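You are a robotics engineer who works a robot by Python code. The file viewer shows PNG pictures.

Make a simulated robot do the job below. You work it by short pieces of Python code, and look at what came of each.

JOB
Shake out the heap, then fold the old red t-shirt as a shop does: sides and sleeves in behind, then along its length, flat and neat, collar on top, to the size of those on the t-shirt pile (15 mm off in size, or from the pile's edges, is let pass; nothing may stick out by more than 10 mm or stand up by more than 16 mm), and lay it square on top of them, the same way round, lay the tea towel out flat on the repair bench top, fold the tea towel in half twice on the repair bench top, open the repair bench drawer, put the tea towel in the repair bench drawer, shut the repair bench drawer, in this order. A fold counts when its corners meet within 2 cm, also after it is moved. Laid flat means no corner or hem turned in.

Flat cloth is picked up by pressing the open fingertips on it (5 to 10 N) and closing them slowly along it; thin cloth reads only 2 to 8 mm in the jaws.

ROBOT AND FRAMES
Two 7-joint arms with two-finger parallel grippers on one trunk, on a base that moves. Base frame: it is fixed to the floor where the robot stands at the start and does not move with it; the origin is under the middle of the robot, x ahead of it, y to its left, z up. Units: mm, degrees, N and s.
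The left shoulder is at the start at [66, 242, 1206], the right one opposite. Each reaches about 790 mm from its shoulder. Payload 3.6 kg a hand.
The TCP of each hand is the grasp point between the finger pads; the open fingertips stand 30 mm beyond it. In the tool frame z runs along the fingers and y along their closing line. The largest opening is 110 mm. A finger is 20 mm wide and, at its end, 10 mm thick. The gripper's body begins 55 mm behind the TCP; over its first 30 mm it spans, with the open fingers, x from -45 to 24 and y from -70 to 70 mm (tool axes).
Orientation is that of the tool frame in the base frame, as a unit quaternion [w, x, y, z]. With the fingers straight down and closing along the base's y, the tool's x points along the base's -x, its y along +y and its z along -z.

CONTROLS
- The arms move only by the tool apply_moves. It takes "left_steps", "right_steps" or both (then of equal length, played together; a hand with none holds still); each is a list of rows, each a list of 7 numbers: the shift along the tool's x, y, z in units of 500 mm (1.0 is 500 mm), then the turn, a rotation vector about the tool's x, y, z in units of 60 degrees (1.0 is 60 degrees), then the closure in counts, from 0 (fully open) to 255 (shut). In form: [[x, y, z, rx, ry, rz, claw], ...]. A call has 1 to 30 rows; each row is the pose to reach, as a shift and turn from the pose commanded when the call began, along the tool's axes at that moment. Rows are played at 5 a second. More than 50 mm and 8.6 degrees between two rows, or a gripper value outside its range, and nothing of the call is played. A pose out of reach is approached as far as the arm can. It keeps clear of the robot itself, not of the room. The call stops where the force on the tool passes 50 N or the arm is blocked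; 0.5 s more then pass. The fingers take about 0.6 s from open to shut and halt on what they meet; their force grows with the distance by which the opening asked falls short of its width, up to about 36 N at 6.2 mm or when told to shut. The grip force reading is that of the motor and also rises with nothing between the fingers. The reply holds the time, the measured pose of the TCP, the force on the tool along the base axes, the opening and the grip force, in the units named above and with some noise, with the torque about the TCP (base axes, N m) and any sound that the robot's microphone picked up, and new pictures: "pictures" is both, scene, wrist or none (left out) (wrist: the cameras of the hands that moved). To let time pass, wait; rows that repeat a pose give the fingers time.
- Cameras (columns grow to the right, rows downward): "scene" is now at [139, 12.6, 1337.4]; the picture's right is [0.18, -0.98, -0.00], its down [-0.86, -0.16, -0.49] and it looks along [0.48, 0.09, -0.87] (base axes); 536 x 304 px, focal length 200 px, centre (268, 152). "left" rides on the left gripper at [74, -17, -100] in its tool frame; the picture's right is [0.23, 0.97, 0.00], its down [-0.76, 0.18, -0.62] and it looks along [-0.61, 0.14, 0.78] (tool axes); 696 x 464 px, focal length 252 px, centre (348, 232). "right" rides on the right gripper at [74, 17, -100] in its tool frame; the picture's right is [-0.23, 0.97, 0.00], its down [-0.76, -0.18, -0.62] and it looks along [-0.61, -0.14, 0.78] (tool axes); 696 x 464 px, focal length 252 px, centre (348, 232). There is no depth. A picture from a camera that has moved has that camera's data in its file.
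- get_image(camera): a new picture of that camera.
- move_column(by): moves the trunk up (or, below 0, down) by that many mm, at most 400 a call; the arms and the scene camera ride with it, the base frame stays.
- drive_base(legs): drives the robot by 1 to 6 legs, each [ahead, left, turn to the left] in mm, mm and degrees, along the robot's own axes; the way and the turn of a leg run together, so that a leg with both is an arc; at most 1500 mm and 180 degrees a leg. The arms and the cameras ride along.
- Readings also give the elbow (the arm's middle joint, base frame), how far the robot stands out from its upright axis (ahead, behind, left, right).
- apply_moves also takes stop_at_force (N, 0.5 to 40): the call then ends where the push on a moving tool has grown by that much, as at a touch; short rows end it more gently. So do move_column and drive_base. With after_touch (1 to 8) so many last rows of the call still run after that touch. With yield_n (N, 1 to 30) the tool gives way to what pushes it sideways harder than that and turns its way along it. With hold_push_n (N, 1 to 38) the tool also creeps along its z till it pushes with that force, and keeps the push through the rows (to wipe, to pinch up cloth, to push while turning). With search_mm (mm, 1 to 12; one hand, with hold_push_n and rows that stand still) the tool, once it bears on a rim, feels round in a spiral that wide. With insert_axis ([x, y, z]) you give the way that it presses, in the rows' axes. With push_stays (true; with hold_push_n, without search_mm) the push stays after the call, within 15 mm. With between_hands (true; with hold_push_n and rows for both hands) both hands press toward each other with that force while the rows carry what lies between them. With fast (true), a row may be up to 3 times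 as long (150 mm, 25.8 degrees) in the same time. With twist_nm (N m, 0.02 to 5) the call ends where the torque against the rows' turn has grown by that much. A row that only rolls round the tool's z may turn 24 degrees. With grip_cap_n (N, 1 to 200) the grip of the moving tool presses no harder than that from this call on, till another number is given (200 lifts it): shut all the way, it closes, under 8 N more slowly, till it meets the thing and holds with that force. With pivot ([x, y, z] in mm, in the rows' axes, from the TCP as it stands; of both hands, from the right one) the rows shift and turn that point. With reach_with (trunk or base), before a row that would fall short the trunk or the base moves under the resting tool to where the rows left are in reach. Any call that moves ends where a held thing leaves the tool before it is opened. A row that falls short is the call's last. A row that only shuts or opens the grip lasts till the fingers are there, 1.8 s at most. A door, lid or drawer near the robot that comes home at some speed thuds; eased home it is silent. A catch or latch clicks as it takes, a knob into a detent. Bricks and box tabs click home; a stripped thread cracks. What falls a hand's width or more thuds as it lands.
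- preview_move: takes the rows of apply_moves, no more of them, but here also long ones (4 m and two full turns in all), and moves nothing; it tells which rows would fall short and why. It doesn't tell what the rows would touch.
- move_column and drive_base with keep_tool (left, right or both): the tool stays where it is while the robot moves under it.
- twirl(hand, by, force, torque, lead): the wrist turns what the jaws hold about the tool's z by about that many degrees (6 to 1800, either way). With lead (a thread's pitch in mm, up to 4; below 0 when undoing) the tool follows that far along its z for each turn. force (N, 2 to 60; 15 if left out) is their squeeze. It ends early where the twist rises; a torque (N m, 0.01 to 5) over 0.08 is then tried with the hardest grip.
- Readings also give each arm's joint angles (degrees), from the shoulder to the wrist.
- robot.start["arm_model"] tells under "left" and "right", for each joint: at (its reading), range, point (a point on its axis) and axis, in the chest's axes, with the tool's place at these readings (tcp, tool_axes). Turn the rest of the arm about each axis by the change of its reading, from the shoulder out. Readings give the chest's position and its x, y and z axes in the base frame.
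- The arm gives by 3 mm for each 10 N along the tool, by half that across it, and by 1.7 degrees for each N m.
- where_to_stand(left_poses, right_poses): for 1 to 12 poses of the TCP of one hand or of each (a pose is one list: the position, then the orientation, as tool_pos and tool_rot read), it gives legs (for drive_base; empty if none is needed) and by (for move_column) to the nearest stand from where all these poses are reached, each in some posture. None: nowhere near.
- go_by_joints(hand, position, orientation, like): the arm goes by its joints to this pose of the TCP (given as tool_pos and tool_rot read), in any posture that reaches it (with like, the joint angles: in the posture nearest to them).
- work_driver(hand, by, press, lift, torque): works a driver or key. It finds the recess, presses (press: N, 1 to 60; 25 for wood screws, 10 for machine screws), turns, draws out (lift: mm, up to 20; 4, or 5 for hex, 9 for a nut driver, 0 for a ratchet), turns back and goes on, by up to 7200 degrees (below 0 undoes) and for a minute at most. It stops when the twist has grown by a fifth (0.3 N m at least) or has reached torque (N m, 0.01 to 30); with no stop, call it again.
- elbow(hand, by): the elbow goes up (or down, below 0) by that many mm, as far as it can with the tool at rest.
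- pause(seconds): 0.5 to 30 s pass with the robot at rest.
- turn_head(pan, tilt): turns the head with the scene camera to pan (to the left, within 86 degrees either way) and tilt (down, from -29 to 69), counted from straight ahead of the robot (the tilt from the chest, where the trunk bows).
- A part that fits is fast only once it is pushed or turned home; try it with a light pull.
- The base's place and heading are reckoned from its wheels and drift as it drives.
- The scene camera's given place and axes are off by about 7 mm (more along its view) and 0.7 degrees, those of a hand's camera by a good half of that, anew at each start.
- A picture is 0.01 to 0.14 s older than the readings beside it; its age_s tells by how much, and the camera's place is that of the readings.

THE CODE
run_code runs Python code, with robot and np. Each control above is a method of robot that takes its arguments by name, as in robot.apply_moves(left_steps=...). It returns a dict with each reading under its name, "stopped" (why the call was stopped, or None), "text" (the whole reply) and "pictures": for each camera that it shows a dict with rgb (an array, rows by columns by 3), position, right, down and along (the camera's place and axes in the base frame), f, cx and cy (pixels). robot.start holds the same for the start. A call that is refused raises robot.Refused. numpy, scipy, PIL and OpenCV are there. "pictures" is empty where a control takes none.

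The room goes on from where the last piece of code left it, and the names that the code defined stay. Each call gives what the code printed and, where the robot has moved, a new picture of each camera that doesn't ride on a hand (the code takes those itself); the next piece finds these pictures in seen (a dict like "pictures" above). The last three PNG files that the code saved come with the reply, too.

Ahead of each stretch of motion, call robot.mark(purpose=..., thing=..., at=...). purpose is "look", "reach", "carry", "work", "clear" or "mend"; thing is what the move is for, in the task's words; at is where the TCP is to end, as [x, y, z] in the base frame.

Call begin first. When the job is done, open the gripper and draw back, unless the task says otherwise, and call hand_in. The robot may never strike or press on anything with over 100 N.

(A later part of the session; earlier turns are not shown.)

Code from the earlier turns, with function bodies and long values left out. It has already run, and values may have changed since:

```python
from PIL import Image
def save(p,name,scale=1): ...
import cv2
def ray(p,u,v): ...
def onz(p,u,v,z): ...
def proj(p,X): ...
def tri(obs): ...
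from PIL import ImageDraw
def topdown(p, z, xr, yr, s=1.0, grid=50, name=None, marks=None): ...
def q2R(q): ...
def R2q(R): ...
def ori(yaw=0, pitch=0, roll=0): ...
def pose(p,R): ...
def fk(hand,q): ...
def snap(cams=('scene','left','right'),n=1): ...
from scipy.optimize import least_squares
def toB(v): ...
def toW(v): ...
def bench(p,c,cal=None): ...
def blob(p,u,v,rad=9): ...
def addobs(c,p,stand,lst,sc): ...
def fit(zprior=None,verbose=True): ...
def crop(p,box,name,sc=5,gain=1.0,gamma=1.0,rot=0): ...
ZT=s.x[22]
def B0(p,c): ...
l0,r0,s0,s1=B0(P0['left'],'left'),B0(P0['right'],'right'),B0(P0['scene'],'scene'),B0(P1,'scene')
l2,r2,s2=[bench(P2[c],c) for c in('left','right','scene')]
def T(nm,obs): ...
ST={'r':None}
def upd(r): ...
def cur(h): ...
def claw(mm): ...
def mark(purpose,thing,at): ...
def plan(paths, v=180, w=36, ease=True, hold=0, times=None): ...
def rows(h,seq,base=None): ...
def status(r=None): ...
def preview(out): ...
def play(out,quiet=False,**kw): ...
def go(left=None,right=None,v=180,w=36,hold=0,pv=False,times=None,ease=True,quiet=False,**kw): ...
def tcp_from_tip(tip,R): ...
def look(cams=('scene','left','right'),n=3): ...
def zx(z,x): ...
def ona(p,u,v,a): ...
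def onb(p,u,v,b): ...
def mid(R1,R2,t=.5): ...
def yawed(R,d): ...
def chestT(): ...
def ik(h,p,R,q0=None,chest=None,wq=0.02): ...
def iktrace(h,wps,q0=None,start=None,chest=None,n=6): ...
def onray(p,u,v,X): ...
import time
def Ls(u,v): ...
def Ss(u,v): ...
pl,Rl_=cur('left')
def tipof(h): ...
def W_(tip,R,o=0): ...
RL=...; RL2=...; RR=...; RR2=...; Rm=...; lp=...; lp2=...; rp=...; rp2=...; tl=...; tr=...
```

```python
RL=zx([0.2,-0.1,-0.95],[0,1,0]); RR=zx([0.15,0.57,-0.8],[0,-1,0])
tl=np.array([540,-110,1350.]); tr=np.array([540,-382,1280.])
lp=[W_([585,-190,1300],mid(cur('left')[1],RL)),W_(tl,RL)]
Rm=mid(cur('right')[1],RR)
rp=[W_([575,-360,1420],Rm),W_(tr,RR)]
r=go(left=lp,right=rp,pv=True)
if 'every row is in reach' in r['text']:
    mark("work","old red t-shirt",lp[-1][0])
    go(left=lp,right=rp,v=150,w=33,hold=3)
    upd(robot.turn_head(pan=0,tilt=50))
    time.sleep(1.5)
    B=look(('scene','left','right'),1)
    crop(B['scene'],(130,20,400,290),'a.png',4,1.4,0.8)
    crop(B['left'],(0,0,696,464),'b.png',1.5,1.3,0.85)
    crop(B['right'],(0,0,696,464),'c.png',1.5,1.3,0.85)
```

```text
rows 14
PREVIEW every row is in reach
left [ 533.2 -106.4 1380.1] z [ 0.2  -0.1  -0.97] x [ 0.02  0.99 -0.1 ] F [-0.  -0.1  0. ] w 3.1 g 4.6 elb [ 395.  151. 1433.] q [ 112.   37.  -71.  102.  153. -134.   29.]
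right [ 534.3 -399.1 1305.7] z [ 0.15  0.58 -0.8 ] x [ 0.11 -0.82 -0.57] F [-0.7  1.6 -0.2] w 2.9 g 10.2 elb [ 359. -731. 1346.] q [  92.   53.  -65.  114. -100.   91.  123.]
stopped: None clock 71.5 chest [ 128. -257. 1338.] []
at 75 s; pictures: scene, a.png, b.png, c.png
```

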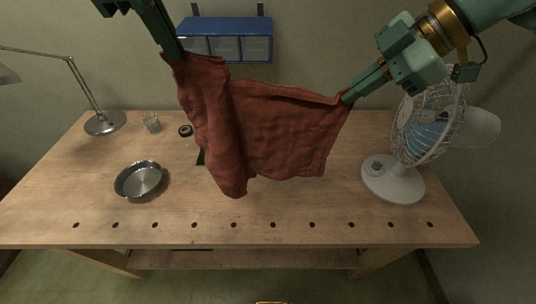

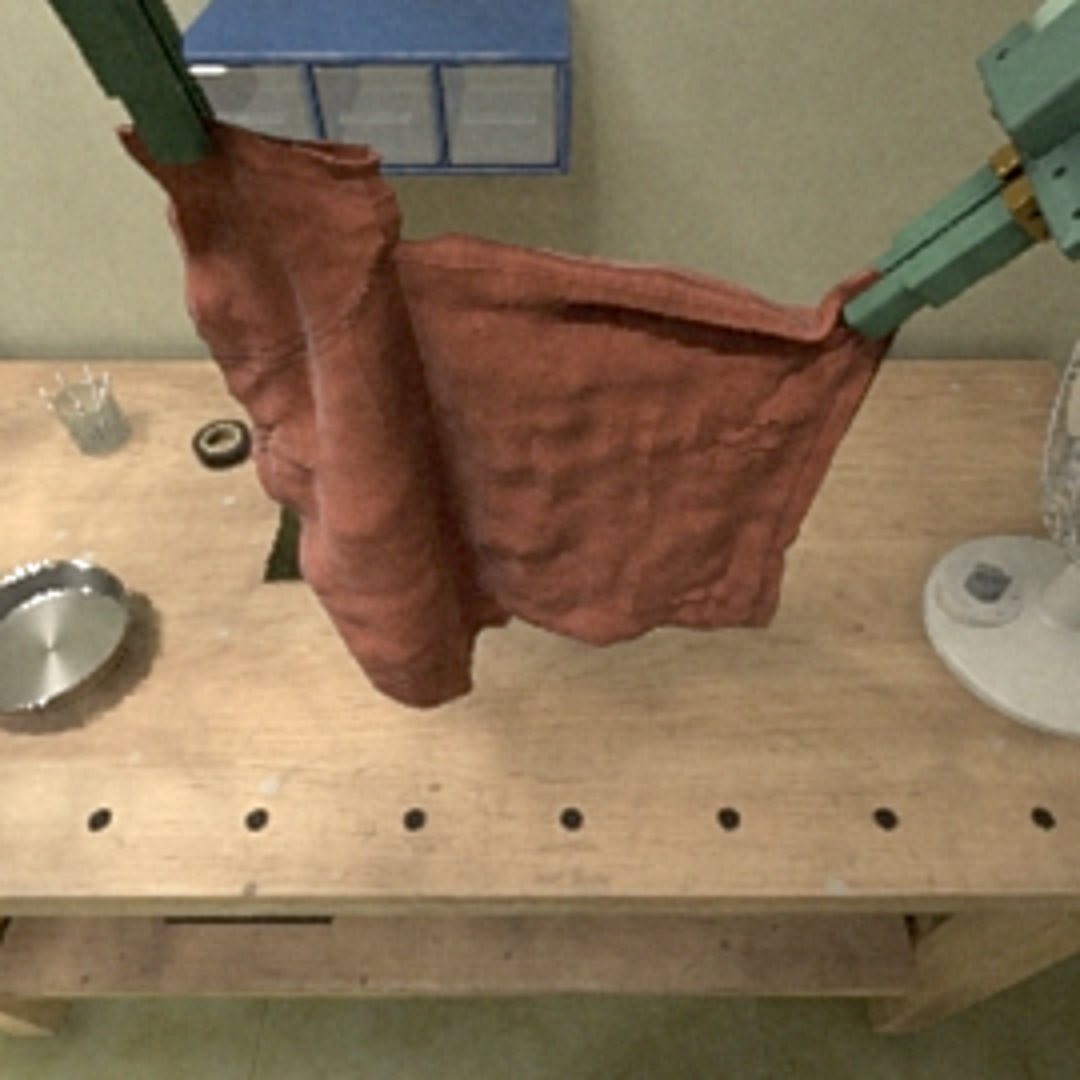

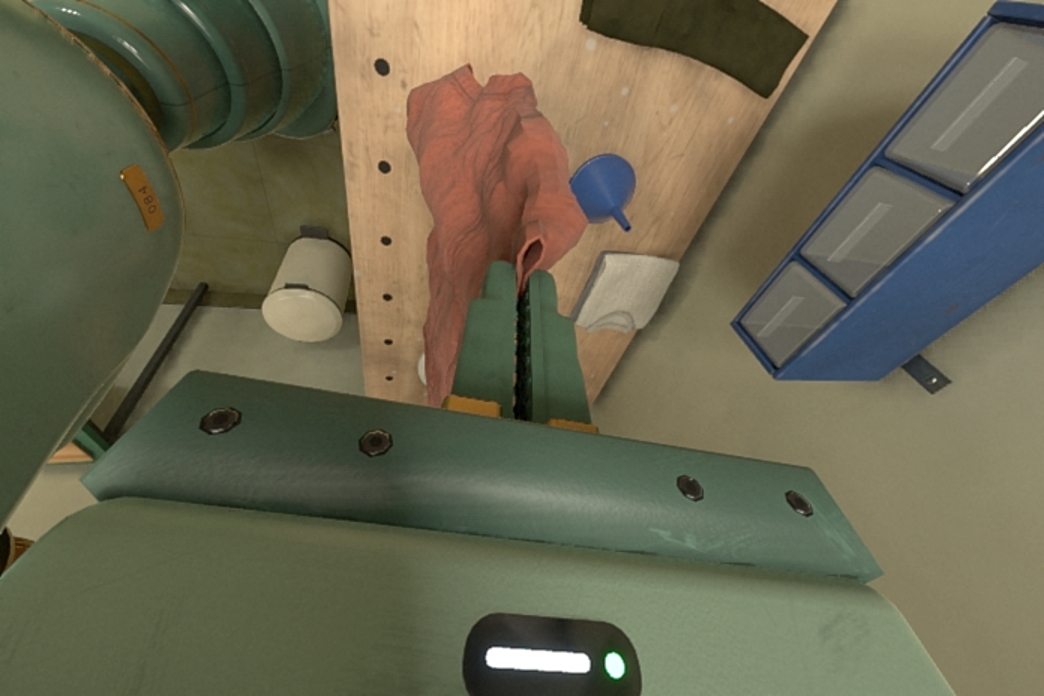

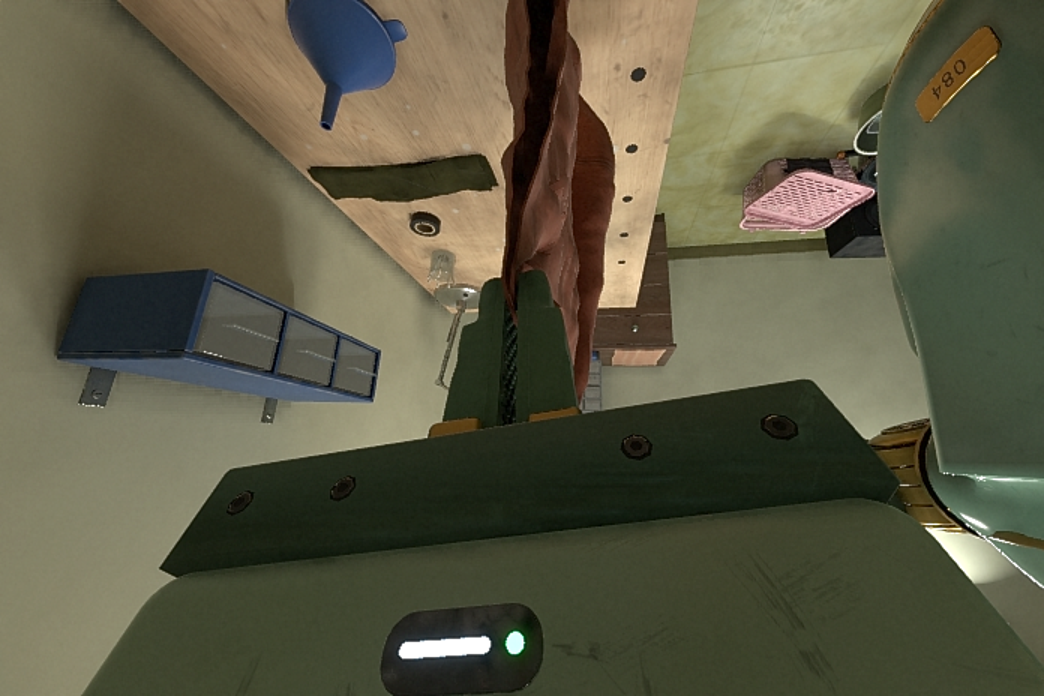

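```python
def planeview(p,O,U,V,ur,vr,s,name,grid=50,gain=1.4,gamma=.8):
    # image right = +U, image up = +V
    H=int((vr[1]-vr[0])*s);W=int((ur[1]-ur[0])*s)
    us=ur[0]+(np.arange(W)+.5)/s; vs=vr[1]-(np.arange(H)+.5)/s
    X=np.array(O,float)+us[None,:,None]*np.array(U,float)+vs[:,None,None]*np.array(V,float)
    uv=proj(p,X).astype(np.float32); uv[((X-p['position'])@p['along'])<1]=-100
    im=cv2.remap(p['rgb'],uv[...,0]-.5,uv[...,1]-.5,cv2.INTER_CUBIC)
    im=(np.clip(im/255*gain,0,1)**gamma*255).astype(np.uint8)
    I=Image.fromarray(im); d=ImageDraw.Draw(I,'RGBA')
    for v in np.arange(np.ceil(vr[0]/grid)*grid,vr[1],grid):
        r=(vr[1]-v)*s; d.line([(0,r),(W,r)],fill=(0,255,255,60)); d.text((2,r),str(int(v)),fill=(255,255,0,255))
    for u in np.arange(np.ceil(ur[0]/grid)*grid,ur[1],grid):
        c=(u-ur[0])*s; d.line([(c,0),(c,H)],fill=(0,255,255,60)); d.text((c+2,2),str(int(-u)),fill=(255,255,0,255))
    I.save(name); return I
def top(p,z,ar,br,s,name,grid=50,gain=1.3,gamma=.85): return planeview(p,[0,0,z],[0,-1,0],[1,0,0],(-br[1],-br[0]),ar,s,name,grid,gain,gamma)
B=look(('scene',),4)
planeview(B['scene'],[540,0,0],[0,-1,0],[0,0,1],(0,460),(900,1400),2.2,'a.png'); print(B['scene']['position'])
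```

```text
[ 229.90368067 -253.96793459 1487.40800185]
at 75 s; pictures: a.png
```

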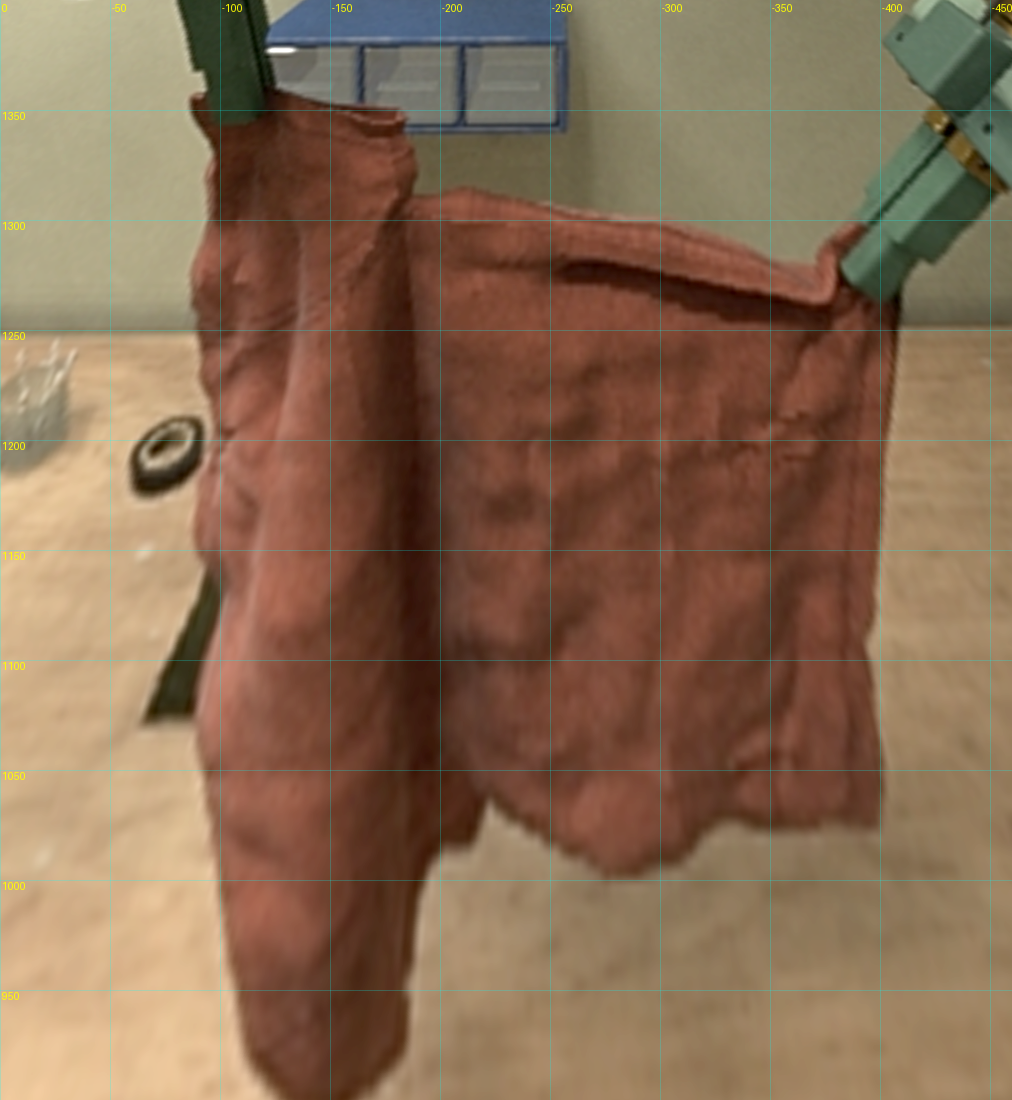

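```python
tl=np.array([540,-97,1350.]); tr=np.array([540,-392,1283.])
mark("work","old red t-shirt",tcp_from_tip(tl,RL))
go(left=[W_(tl,RL)],right=[W_(tr,RR)],v=40,quiet=True)
status()
out={}
for h in('left','right'):
    p,R=cur(h)
    out[h]=[(p+np.array(d,float),R,255) for d in [(-25,0,30),(25,0,-15),(-25,0,35),(25,0,-15),(-25,0,35),(20,0,-10),(0,0,0),(0,0,0),(0,0,0)]]
play(out,fast=True)
time.sleep(2)
B=look(('scene','left','right'),2)
planeview(B['scene'],[540,0,0],[0,-1,0],[0,0,1],(0,460),(880,1400),2.0,'a.png')
crop(B['left'],(200,0,500,260),'b.png',3.5,1.3,0.85)
```

```text
left [ 533.6  -94.5 1379.6] z [ 0.2  -0.1  -0.97] x [ 0.02  0.99 -0.1 ] F [ 0.2 -1.1 -0.3] w 3.1 g 4.4 elb [ 390.  160. 1431.] q [ 112.   39.  -71.  103.  154. -134.   28.]
right [ 535.5 -408.5 1307.5] z [ 0.15  0.57 -0.81] x [ 0.11 -0.82 -0.56] F [-0.6  2.2  0. ] w 2.9 g 10.2 elb [ 353. -734. 1347.] q [ 92.  54. -65. 113. -99.  92. 121.]
stopped: None clock 75.8 chest [ 128. -257. 1338.] []
left [ 533.5  -94.2 1379.9] z [ 0.2  -0.1  -0.97] x [ 0.02  0.99 -0.1 ] F [-0.  -1.1  0. ] w 3.1 g 4.5 elb [ 386.  161. 1437.] q [ 114.   39.  -74.  103.  153. -132.   26.]
right [ 535.8 -408.9 1307.1] z [ 0.15  0.57 -0.81] x [ 0.11 -0.82 -0.56] F [-0.7  2.3 -0.2] w 2.9 g 9.8 elb [ 354. -735. 1345.] q [  91.   54.  -64.  113. -100.   93.  121.]
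stopped: None clock 78.8 chest [ 128. -257. 1338.] []
at 82 s; pictures: scene, a.png, b.png
```

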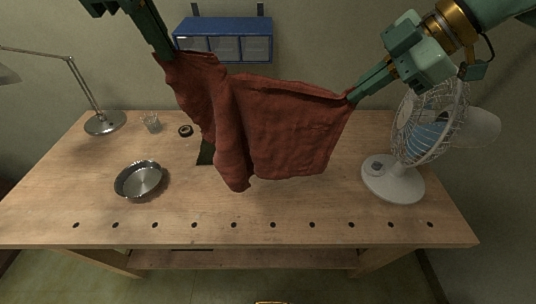

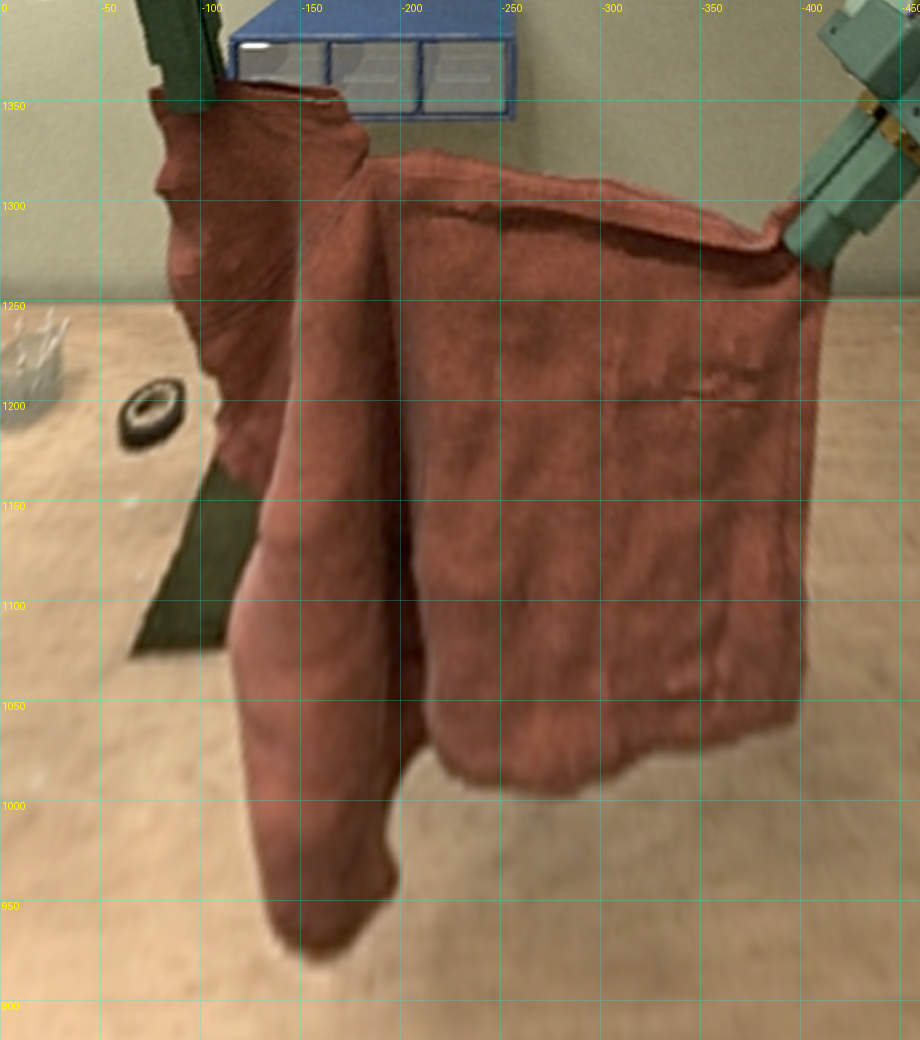

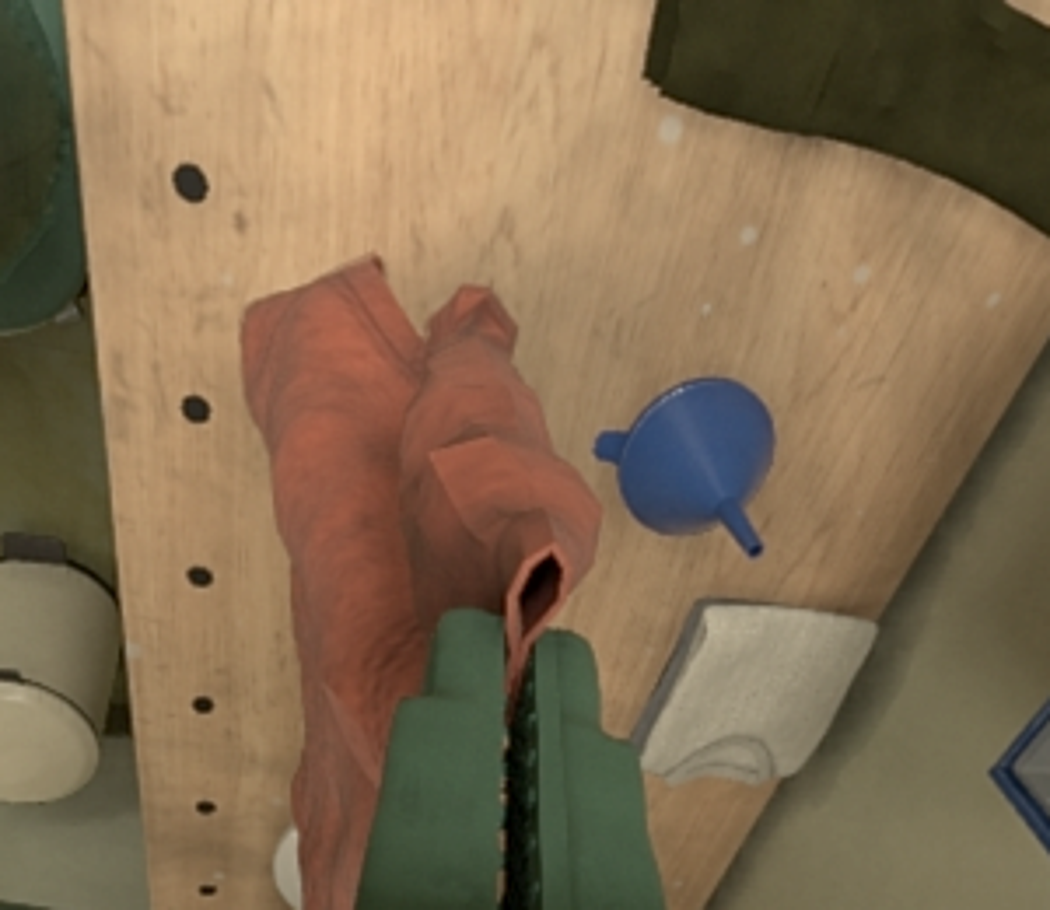

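```python
RL=zx([0.2,0.1,-0.97],[0,1,0]); RR=zx([0.15,0.65,-0.75],[0,-1,0])
tl=np.array([540,-105,1350.]); tr=np.array([540,-385,1352.])
r=go(left=[W_(tl,RL)],right=[W_(tr,RR)],pv=True)
if 'every row is in reach' in r['text']:
    mark("work","old red t-shirt",tcp_from_tip(tl,RL))
    go(left=[W_(tl,RL)],right=[W_(tr,RR)],v=80,hold=2)
    time.sleep(2)
    B=look(('scene','left','right'),2)
    planeview(B['scene'],[540,0,0],[0,-1,0],[0,0,1],(0,460),(880,1400),2.0,'a.png')
    crop(B['left'],(200,0,500,260),'b.png',3.5,1.3,0.85)
    crop(B['right'],(200,0,500,260),'c.png',3.5,1.3,0.85)
```

```text
rows 2
PREVIEW every row is in reach
left [ 534.9 -107.6 1379.2] z [ 0.2   0.1  -0.97] x [-0.03  1.    0.09] F [-0.  -0.3  0.1] w 3.1 g 4.4 elb [ 388.  128. 1476.] q [ 122.   32.  -85.  100.  156. -135.   30.]
right [ 535.9 -404.2 1374.2] z [ 0.15  0.64 -0.75] x [ 0.12 -0.77 -0.63] F [-0.8  1.4 -0.5] w 2.9 g 10.3 elb [ 359. -728. 1369.] q [ 97.  52. -61. 108. -94.  95. 120.]
stopped: None clock 85.7 chest [ 128. -257. 1338.] []
at 87 s; pictures: scene, a.png, b.png, c.png
```

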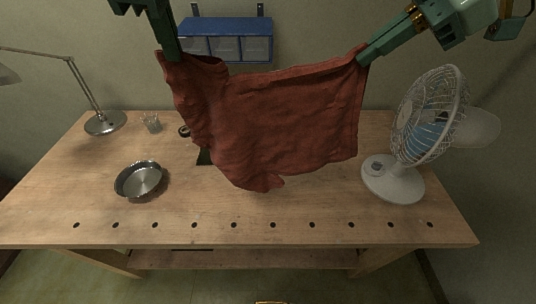

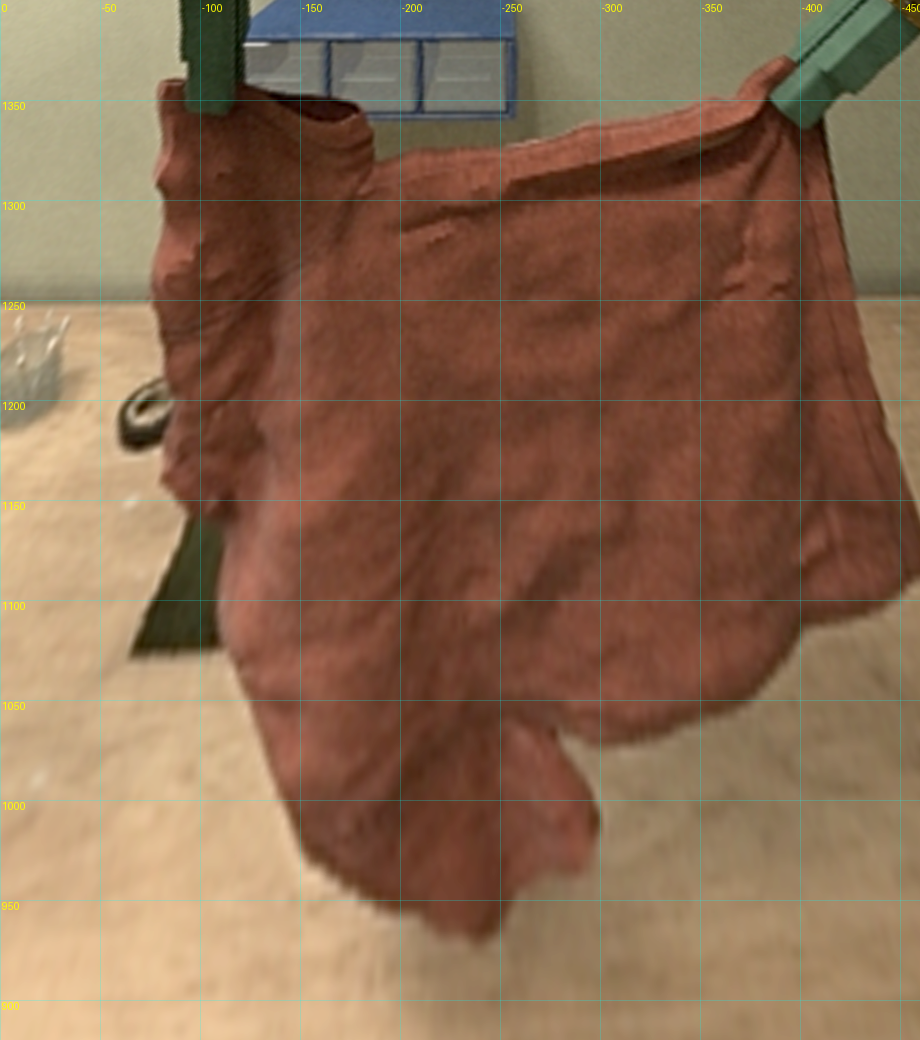

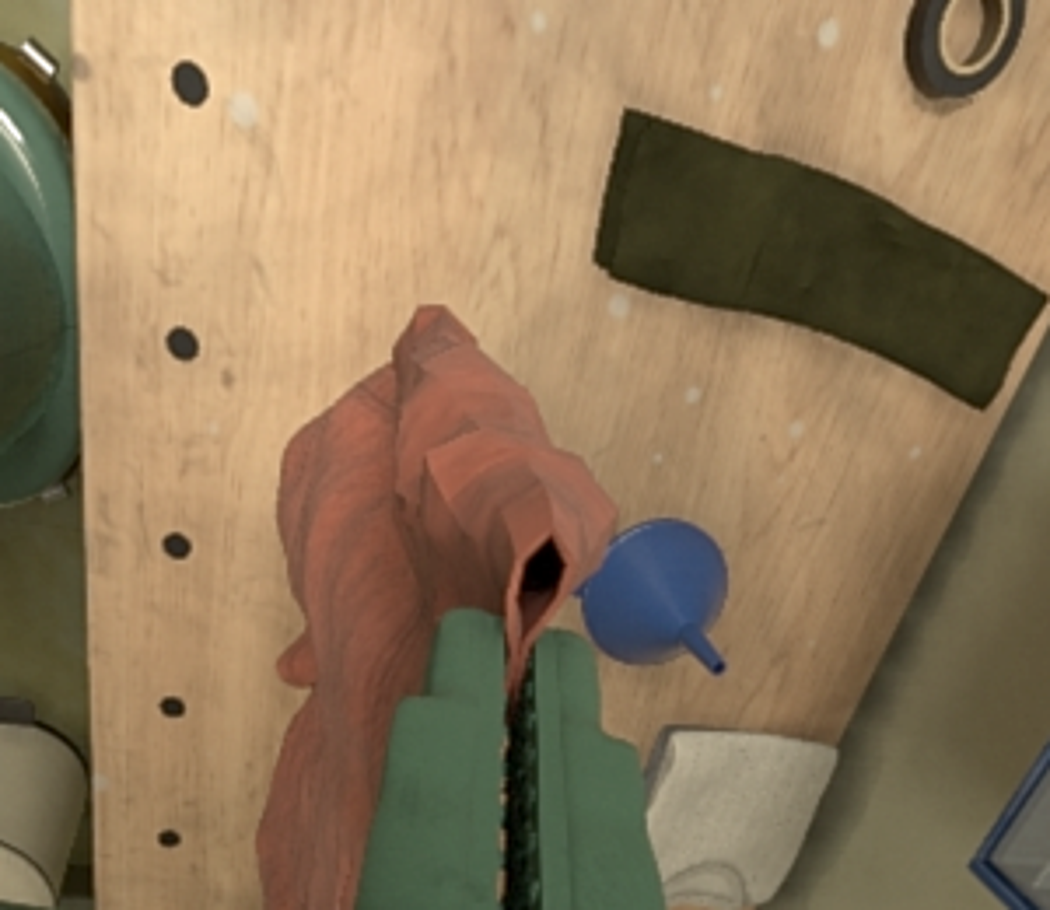

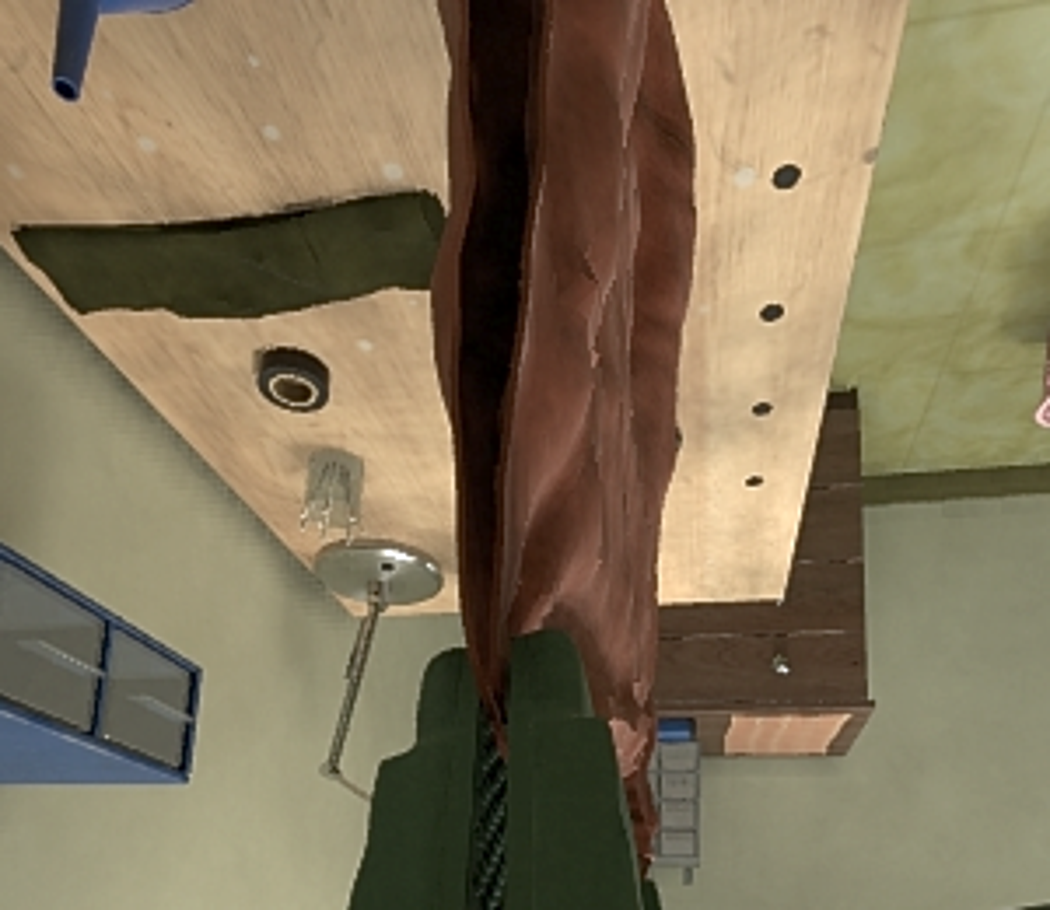

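```python
crop(B['scene'],(350,50,510,210),'a.png',6,1.3,0.85)
crop(s2,(400,0,536,160),'b.png',6,1.3,0.85)
crop(s1,(340,60,440,180),'c.png',7,1.3,0.85)
```

```text
at 87 s; pictures: a.png, b.png, c.png
```

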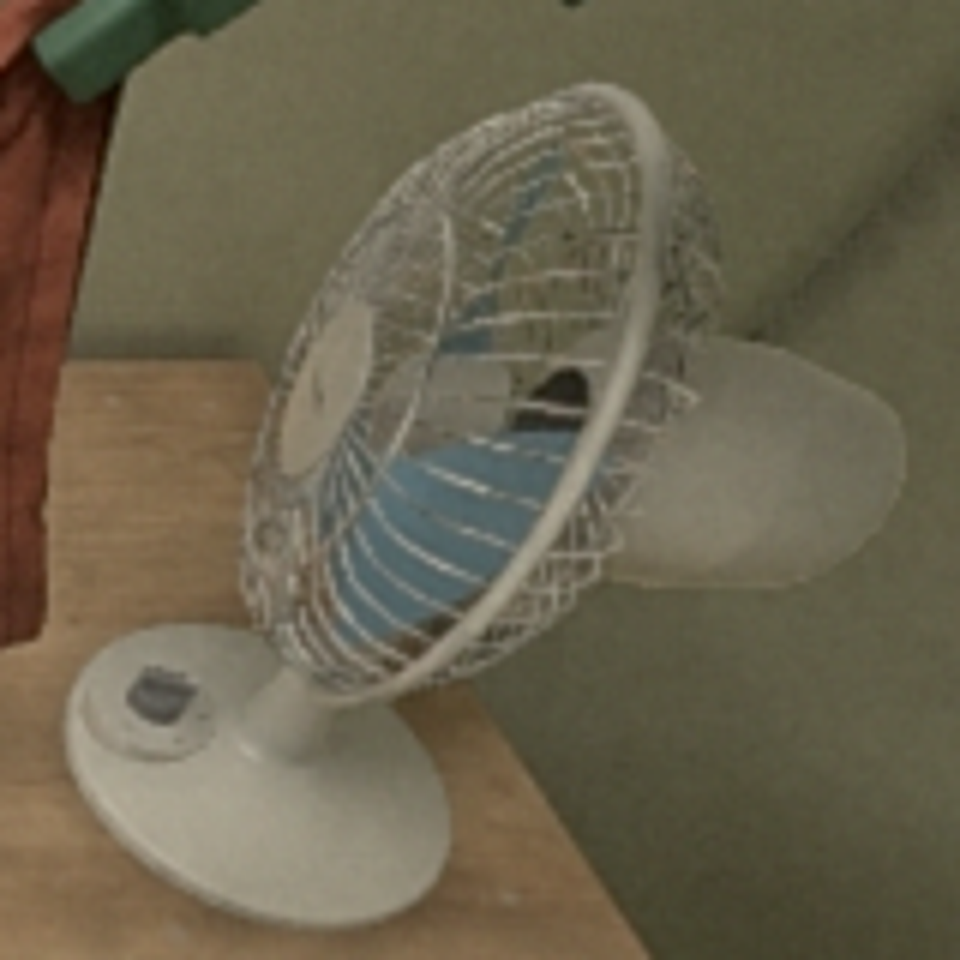

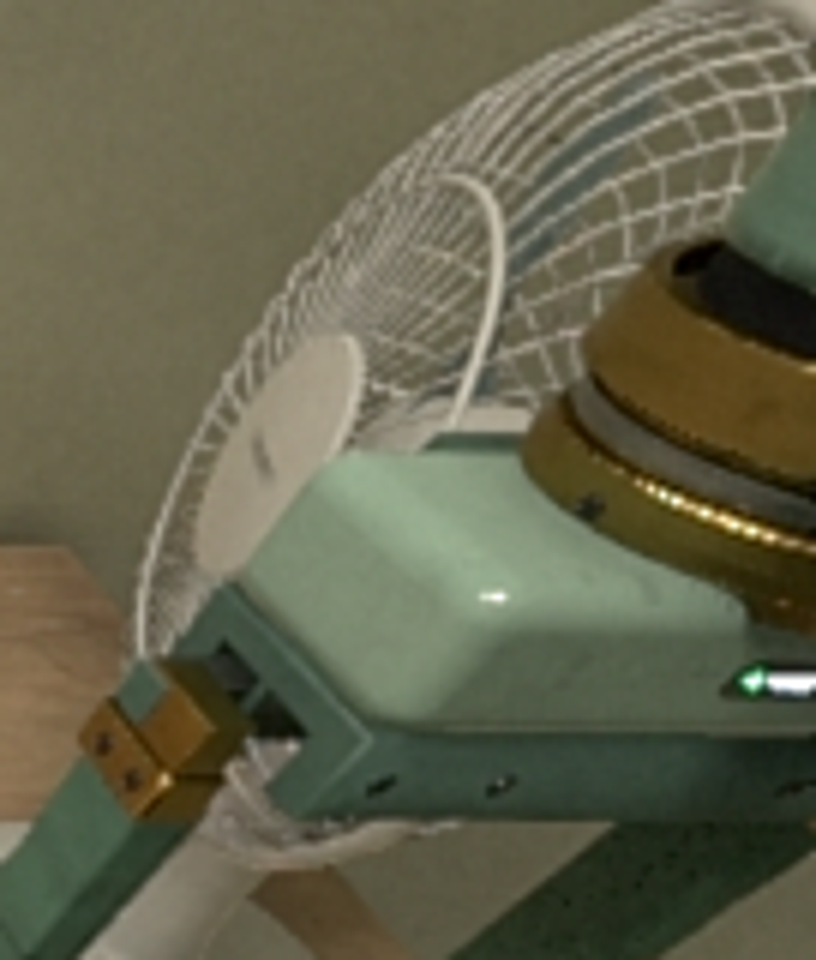

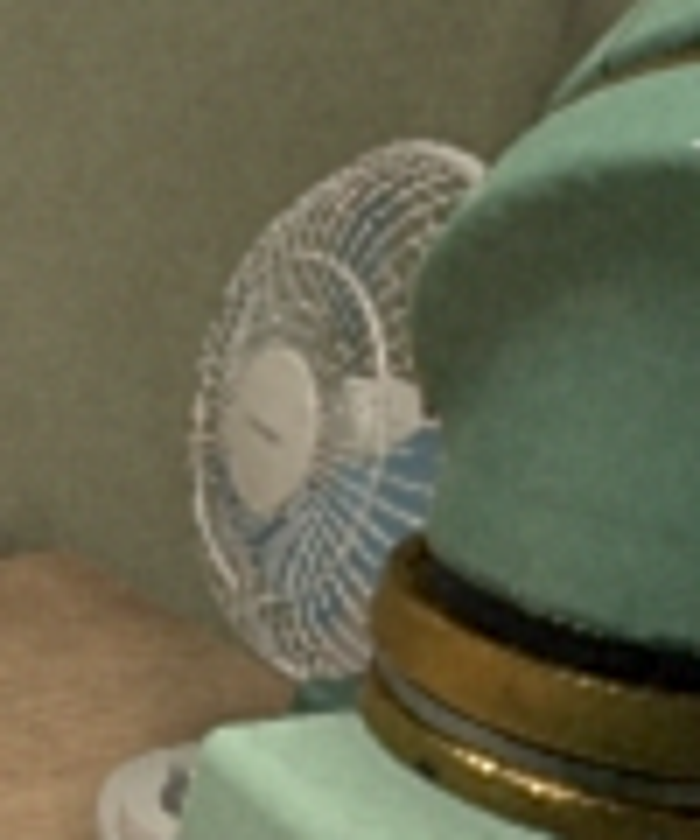

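```python
sB=B['scene']
HUB=T('hub',[(sB,350+321/6,50+390/6),(s2,400+262/6,455/6),(s1,340+264/7,60+430/7)])
rim=[(sB,350+u/6,50+v/6) for u,v in [(600,88),(652,160),(632,350),(560,510),(450,640),(350,700),(245,580)]]+[(s1,340+u/7,60+v/7) for u,v in [(425,142),(305,678),(197,470)]]+[(s2,400+138/6,620/6),(s2,400+290/6,862/6)]
def fanres(x):
    az,el,d,Rr=x; n=np.array([np.cos(el)*np.cos(az),np.cos(el)*np.sin(az),np.sin(el)]); c=HUB-d*n; r=[]
    for p,u,v in rim:
        o,dd=ray(p,u,v); X=o+dd*((c-o)@n)/(dd@n); r.append(np.linalg.norm(X-c)-Rr)
    return r
f=least_squares(fanres,[1.2,0.1,45,125]); az,el,FD,FR=f.x; FN=np.array([np.cos(el)*np.cos(az),np.cos(el)*np.sin(az),np.sin(el)]); FC=HUB-FD*FN
print(np.degrees([az,el]),FD,FR,FC,np.round(f.fun))
e1=np.cross(FN,[0,0,1]);e1/=np.linalg.norm(e1);e2=np.cross(FN,e1)
FAN=np.array([FC+FR*np.cos(p)*(np.cos(t)*e1+np.sin(t)*e2)+FD*np.sin(p)*FN for t in np.linspace(0,6.28,40) for p in np.linspace(-1.57,1.57,15)]+[[632+108*np.cos(t),-697+108*np.sin(t),900] for t in np.linspace(0,6.28,40)]+[[654,-635,930]])
print(FAN.min(0),FAN.max(0))
FUN=np.array([[790+r*np.cos(t),-244+r*np.sin(t),z] for r,z in[(56,890),(30,925),(8,960),(6,985),(5,1010)] for t in np.linspace(0,6.28,16)]+[[712,-244,890]])
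def body(h,pts,p,R):
    out=[]
    for a,b,rad in[(pts[1],pts[3],55),(pts[3],pts[5],50),(pts[5],p-R.apply([0,0,100]),52)]:
        out+=[(a+(b-a)*t,rad) for t in np.linspace(0,1,8)]
    out+=[(p+R.apply([x,y,z]),12) for x in(-35,20) for y in(-65,0,65) for z in(-62,-110)]
    out+=[(p+R.apply([84,17 if h=='right' else -17,-108]),28),(p+R.apply([0,0,18]),14)]
    return out
def clearance(h,wps,start=None,q0=None,n=5,chest=None):
    p0,R0=cur(h) if start is None else start; q=q0
    for w_ in wps:
        m=[1e9,1e9,1e9]
        for t in np.linspace(0,1,n+1)[1:]:
            p=p0+(np.array(w_[0])-p0)*t;R=mid(R0,w_[1],t)
            q,e,pts=ik(h,p,R,q,chest); bd=body(h,pts,p,R)
            m[0]=min(m[0],min(np.linalg.norm(FAN-c,axis=1).min()-r_ for c,r_ in bd))
            m[1]=min(m[1],min(np.linalg.norm(FUN-c,axis=1).min()-r_ for c,r_ in bd))
            m[2]=min(m[2],min(c[2]-r_-ZT for c,r_ in bd[:-1] if c[0]>380-r_))
        print(h,np.round(w_[0]),'q',q.round(),'err',round(e,1),'elb',pts[3].round(),'fan/funnel/table',np.round(m))
        p0,R0=np.array(w_[0],float),w_[1]
    return q
RLa=zx([0.05,0.05,-1],[0,1,0]); RRa=zx([-0.05,0.62,-0.78],[0,-1,0])
RLb=zx([-0.15,0.15,-1],[0,1,0]); RRb=zx([-0.1,0.55,-0.83],[0,-1,0])
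lp=[W_([400,-50,1350],RLa),W_([378,-45,1250],RLa),W_([385,-45,1090],RLa)]
rp=[W_([400,-330,1352],RRa),W_([378,-325,1252],RRa),W_([385,-325,1092],RRa)]
lp2=[W_([480,-45,1050],RLb),W_([565,-48,965],RLb),W_([630,-68,920],RLb),W_([708,-105,903],RLb)]
rp2=[W_([480,-325,1052],RRb),W_([560,-328,965],RRb),W_([605,-345,920],RRb),W_([638,-372,903],RRb)]
clearance('left',lp+lp2);clearance('right',rp+rp2)
r=go(left=lp+lp2,right=rp+rp2,pv=True)
```

```text
hub [ 657.9 -612.7 1146.7] [0.7, 1.1, 0.4]
[71.82730837  3.53066399] 37.92744731168041 132.0424529348567 [ 646.08965974 -648.67926508 1144.3946126 ] [  2.  -2.  -2.   1.   1.   2.   4.   3. -11.  -5.   2.   3.]
[ 520.82393016 -804.9018089   900.        ] [ 771.54594194 -589.08407239 1276.06662463]
left [ 399.  -51. 1380.] q [ 163.   47. -121.  127.  164. -103.    8.] err 19.7 elb [ 238.  196. 1551.] fan/funnel/table [511. 456. 518.]
left [ 377.  -46. 1280.] q [ 155.   50. -125.  140.  152.  -92.   12.] err 0.0 elb [ 262.  208. 1525.] fan/funnel/table [538. 494. 441.]
left [ 384.  -46. 1120.] q [ 115.   51. -121.  144.  112.  -88.   26.] err 6.3 elb [ 350.  214. 1404.] fan/funnel/table [509. 401. 281.]
left [ 484.  -49. 1079.] q [ 106.   39. -120.  114.  124.  -92.    6.] err 0.0 elb [ 401.  163. 1382.] fan/funnel/table [478. 284. 226.]
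left [569. -52. 994.] q [  91.   29. -118.   85.  119.  -87.  -10.] err 0.0 elb [ 432.  114. 1317.] fan/funnel/table [464. 194. 141.]
left [634. -72. 949.] q [  82.   15. -114.   54.  122.  -88.  -25.] err 0.0 elb [ 447.   41. 1267.] fan/funnel/table [449. 129.  96.]
left [ 712. -109.  932.] q [  73.   -6. -106.   11.  119.  -86.  -46.] err 28.4 elb [ 435.  -74. 1228.] fan/funnel/table [427.  68.  79.]
right [ 402. -349. 1375.] q [ 99.  48. -56. 126. -85.  95. 150.] err 0.0 elb [ 372. -714. 1378.] fan/funnel/table [172. 452. 424.]
right [ 380. -344. 1275.] q [ 86.  53. -61. 141. -94.  82. 156.] err 0.0 elb [ 356. -733. 1327.] fan/funnel/table [175. 464. 385.]
right [ 387. -344. 1115.] q [  65.   57.  -78.  140. -116.   67.  152.] err 0.0 elb [ 325. -742. 1252.] fan/funnel/table [128. 375. 234.]
right [ 483. -341. 1077.] q [  69.   46.  -81.  115. -108.   72.  135.] err 0.0 elb [ 368. -702. 1246.] fan/funnel/table [ 62. 270. 208.]
right [ 563. -344.  990.] q [  64.   35.  -82.   87. -103.   69.  115.] err 0.0 elb [ 388. -655. 1211.] fan/funnel/table [ 19. 174. 121.]
right [ 608. -361.  945.] q [ 62.  28. -82.  66. -98.  71.  98.] err 0.0 elb [ 400. -619. 1195.] fan/funnel/table [  6. 142.  76.]
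right [ 641. -388.  928.] q [ 63.  23. -81.  49. -94.  75.  84.] err 0.0 elb [ 410. -592. 1193.] fan/funnel/table [  2. 134.  59.]
rows 23
PREVIEW left hand would fall short: row 3, 4, 5, 6, 9, 10, 11, 12, 22, 23 (row 3: joint 5 at its end (1 is at the shoulder); short by 12.0 mm and 1.0 degrees; the last pose is in reach with the trunk moved by -200.0 mm; with reach_with the robot looks for a place from which the rows are in reach)
at 87 s; pictures: scene
```

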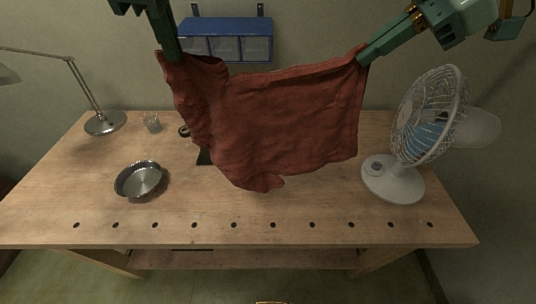

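```python
c,M=chestT(); d=np.array([-30,85,0.])
ch=(c+d,M)
RLa=zx([0.15,-0.05,-1],[0,1,0]); RRa=zx([0.0,0.6,-0.8],[0,-1,0])
RLb=zx([0.05,0.1,-1],[0,1,0]); RRb=zx([0.05,0.5,-0.86],[0,-1,0])
lp=[W_([400,-20,1335],RLa),W_([378,-20,1250],RLa),W_([385,-20,1090],RLa)]
rp=[W_([400,-300,1337],RRa),W_([378,-300,1252],RRa),W_([385,-300,1092],RRa)]
lp2=[W_([480,-20,1055],RLb),W_([555,-25,1000],RLb),W_([615,-48,985],RLb),W_([670,-82,985],RLb)]
rp2=[W_([480,-300,1055],RRb),W_([555,-305,985],RRb),W_([598,-322,950],RRb),W_([625,-345,930],RRb)]
for h,pp in(('left',lp+lp2),('right',rp+rp2)):
    p,R=cur(h); clearance(h,pp,start=(p+d,R),chest=ch)
sh=lambda L:[(w[0]-d,w[1],w[2]) for w in L]
r=go(left=sh(lp+lp2),right=sh(rp+rp2),pv=True)
```

```text
left [ 396.  -19. 1365.] q [ 124.   44.  -79.  123.  162. -124.   37.] err 0.0 elb [ 324.  265. 1469.] fan/funnel/table [582. 496. 522.]
left [ 374.  -19. 1280.] q [ 112.   46.  -79.  137.  147. -115.   41.] err 0.0 elb [ 337.  277. 1422.] fan/funnel/table [574. 516. 439.]
left [ 381.  -19. 1120.] q [  83.   47.  -88.  142.  109. -109.   39.] err 0.0 elb [ 346.  280. 1301.] fan/funnel/table [545. 427. 279.]
left [ 479.  -23. 1085.] q [  82.   37.  -90.  114.  113. -114.   25.] err 0.0 elb [ 380.  233. 1289.] fan/funnel/table [516. 320. 241.]
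left [ 554.  -28. 1030.] q [  75.   29.  -87.   92.  104. -108.    8.] err 0.0 elb [ 390.  196. 1251.] fan/funnel/table [500. 243. 186.]
left [ 614.  -51. 1015.] q [  74.   18.  -84.   70.  101. -105.   -4.] err 0.0 elb [ 407.  139. 1242.] fan/funnel/table [477. 185. 171.]
left [ 669.  -85. 1015.] q [  76.    1.  -82.   39.   98. -100.  -20.] err 0.0 elb [ 417.   48. 1252.] fan/funnel/table [449. 131. 171.]
right [ 400. -318. 1361.] q [ 97.  58. -57. 124. -86.  99. 135.] err 0.0 elb [ 304. -664. 1368.] fan/funnel/table [210. 448. 452.]
right [ 378. -318. 1276.] q [ 85.  65. -60. 137. -90.  86. 139.] err 0.0 elb [ 274. -685. 1332.] fan/funnel/table [224. 462. 397.]
right [ 385. -318. 1116.] q [  65.   67.  -75.  137. -108.   66.  136.] err 0.0 elb [ 253. -689. 1275.] fan/funnel/table [175. 374. 237.]
right [ 478. -315. 1081.] q [  69.   55.  -79.  117. -113.   71.  128.] err 0.0 elb [ 308. -650. 1261.] fan/funnel/table [123. 282. 216.]
right [ 553. -320. 1011.] q [  65.   44.  -81.   93. -108.   67.  112.] err 0.0 elb [ 337. -610. 1230.] fan/funnel/table [ 80. 187. 146.]
right [ 596. -337.  976.] q [  64.   38.  -80.   76. -103.   67.   99.] err 0.0 elb [ 352. -583. 1216.] fan/funnel/table [ 63. 145. 111.]
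right [ 623. -360.  956.] q [ 64.  34. -79.  63. -99.  69.  87.] err 0.0 elb [ 361. -564. 1209.] fan/funnel/table [ 50. 133.  91.]
rows 20
PREVIEW every row is in reach
at 87 s; pictures: scene
```

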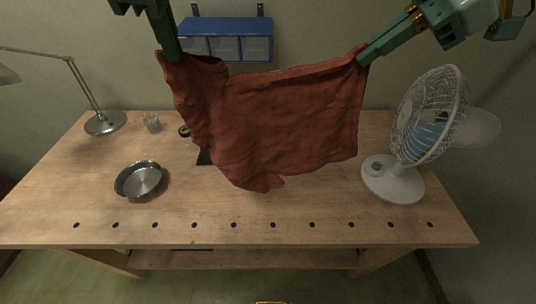

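```python
mark("carry","old red t-shirt",lp2[1][0])
upd(robot.drive_base(legs=[[-30,85,0]])); status(); print(ST['r']['robot x, y, heading'])
r=go(left=lp+lp2[:2],right=rp+rp2[:2],pv=True)
if 'every row is in reach' in r['text']:
    go(left=lp+lp2[:2],right=rp+rp2[:2],v=[110,110,120,100,80],hold=1)
    B=look(('scene','left','right'),2)
    crop(B['scene'],(150,120,420,304),'a.png',5,1.4,0.8)
    crop(B['left'],(0,0,696,300),'b.png',2,1.3,0.85)
    crop(B['right'],(0,0,696,300),'c.png',2,1.3,0.85)
```

```text
left [ 503.8  -21.8 1378.8] z [ 0.2   0.1  -0.97] x [-0.02  1.    0.1 ] F [ 0.1 -0.   0.4] w 3.1 g 4.3 elb [ 358.  213. 1477.] q [ 122.   32.  -85.  100.  156. -135.   30.]
right [ 504.8 -318.8 1374.2] z [ 0.16  0.64 -0.75] x [ 0.12 -0.77 -0.63] F [-0.4  1.7 -0.7] w 2.9 g 9.7 elb [ 328. -643. 1369.] q [ 97.  52. -61. 108. -94.  95. 120.]
stopped: None clock 88.4 chest [  97. -171. 1338.] []
[101.1, -161.3, 7.6]
rows 16
PREVIEW every row is in reach
left [ 553.5  -29.  1029.3] z [ 0.05  0.1  -0.99] x [-0.   1.   0.1] F [-0.1 -0.1  0.1] w 3.1 g 4.3 elb [ 391.  196. 1253.] q [  75.   29.  -87.   92.  104. -108.    8.]
right [ 553.6 -320.9 1010.7] z [ 0.05  0.5  -0.86] x [ 0.03 -0.86 -0.5 ] F [-0.9  1.4 -0.4] w 2.9 g 10.1 elb [ 334. -610. 1226.] q [  64.   44.  -79.   93. -109.   68.  112.]
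stopped: None clock 94.6 chest [  97. -172. 1338.] []
at 95 s; pictures: scene, a.png, b.png, c.png
```

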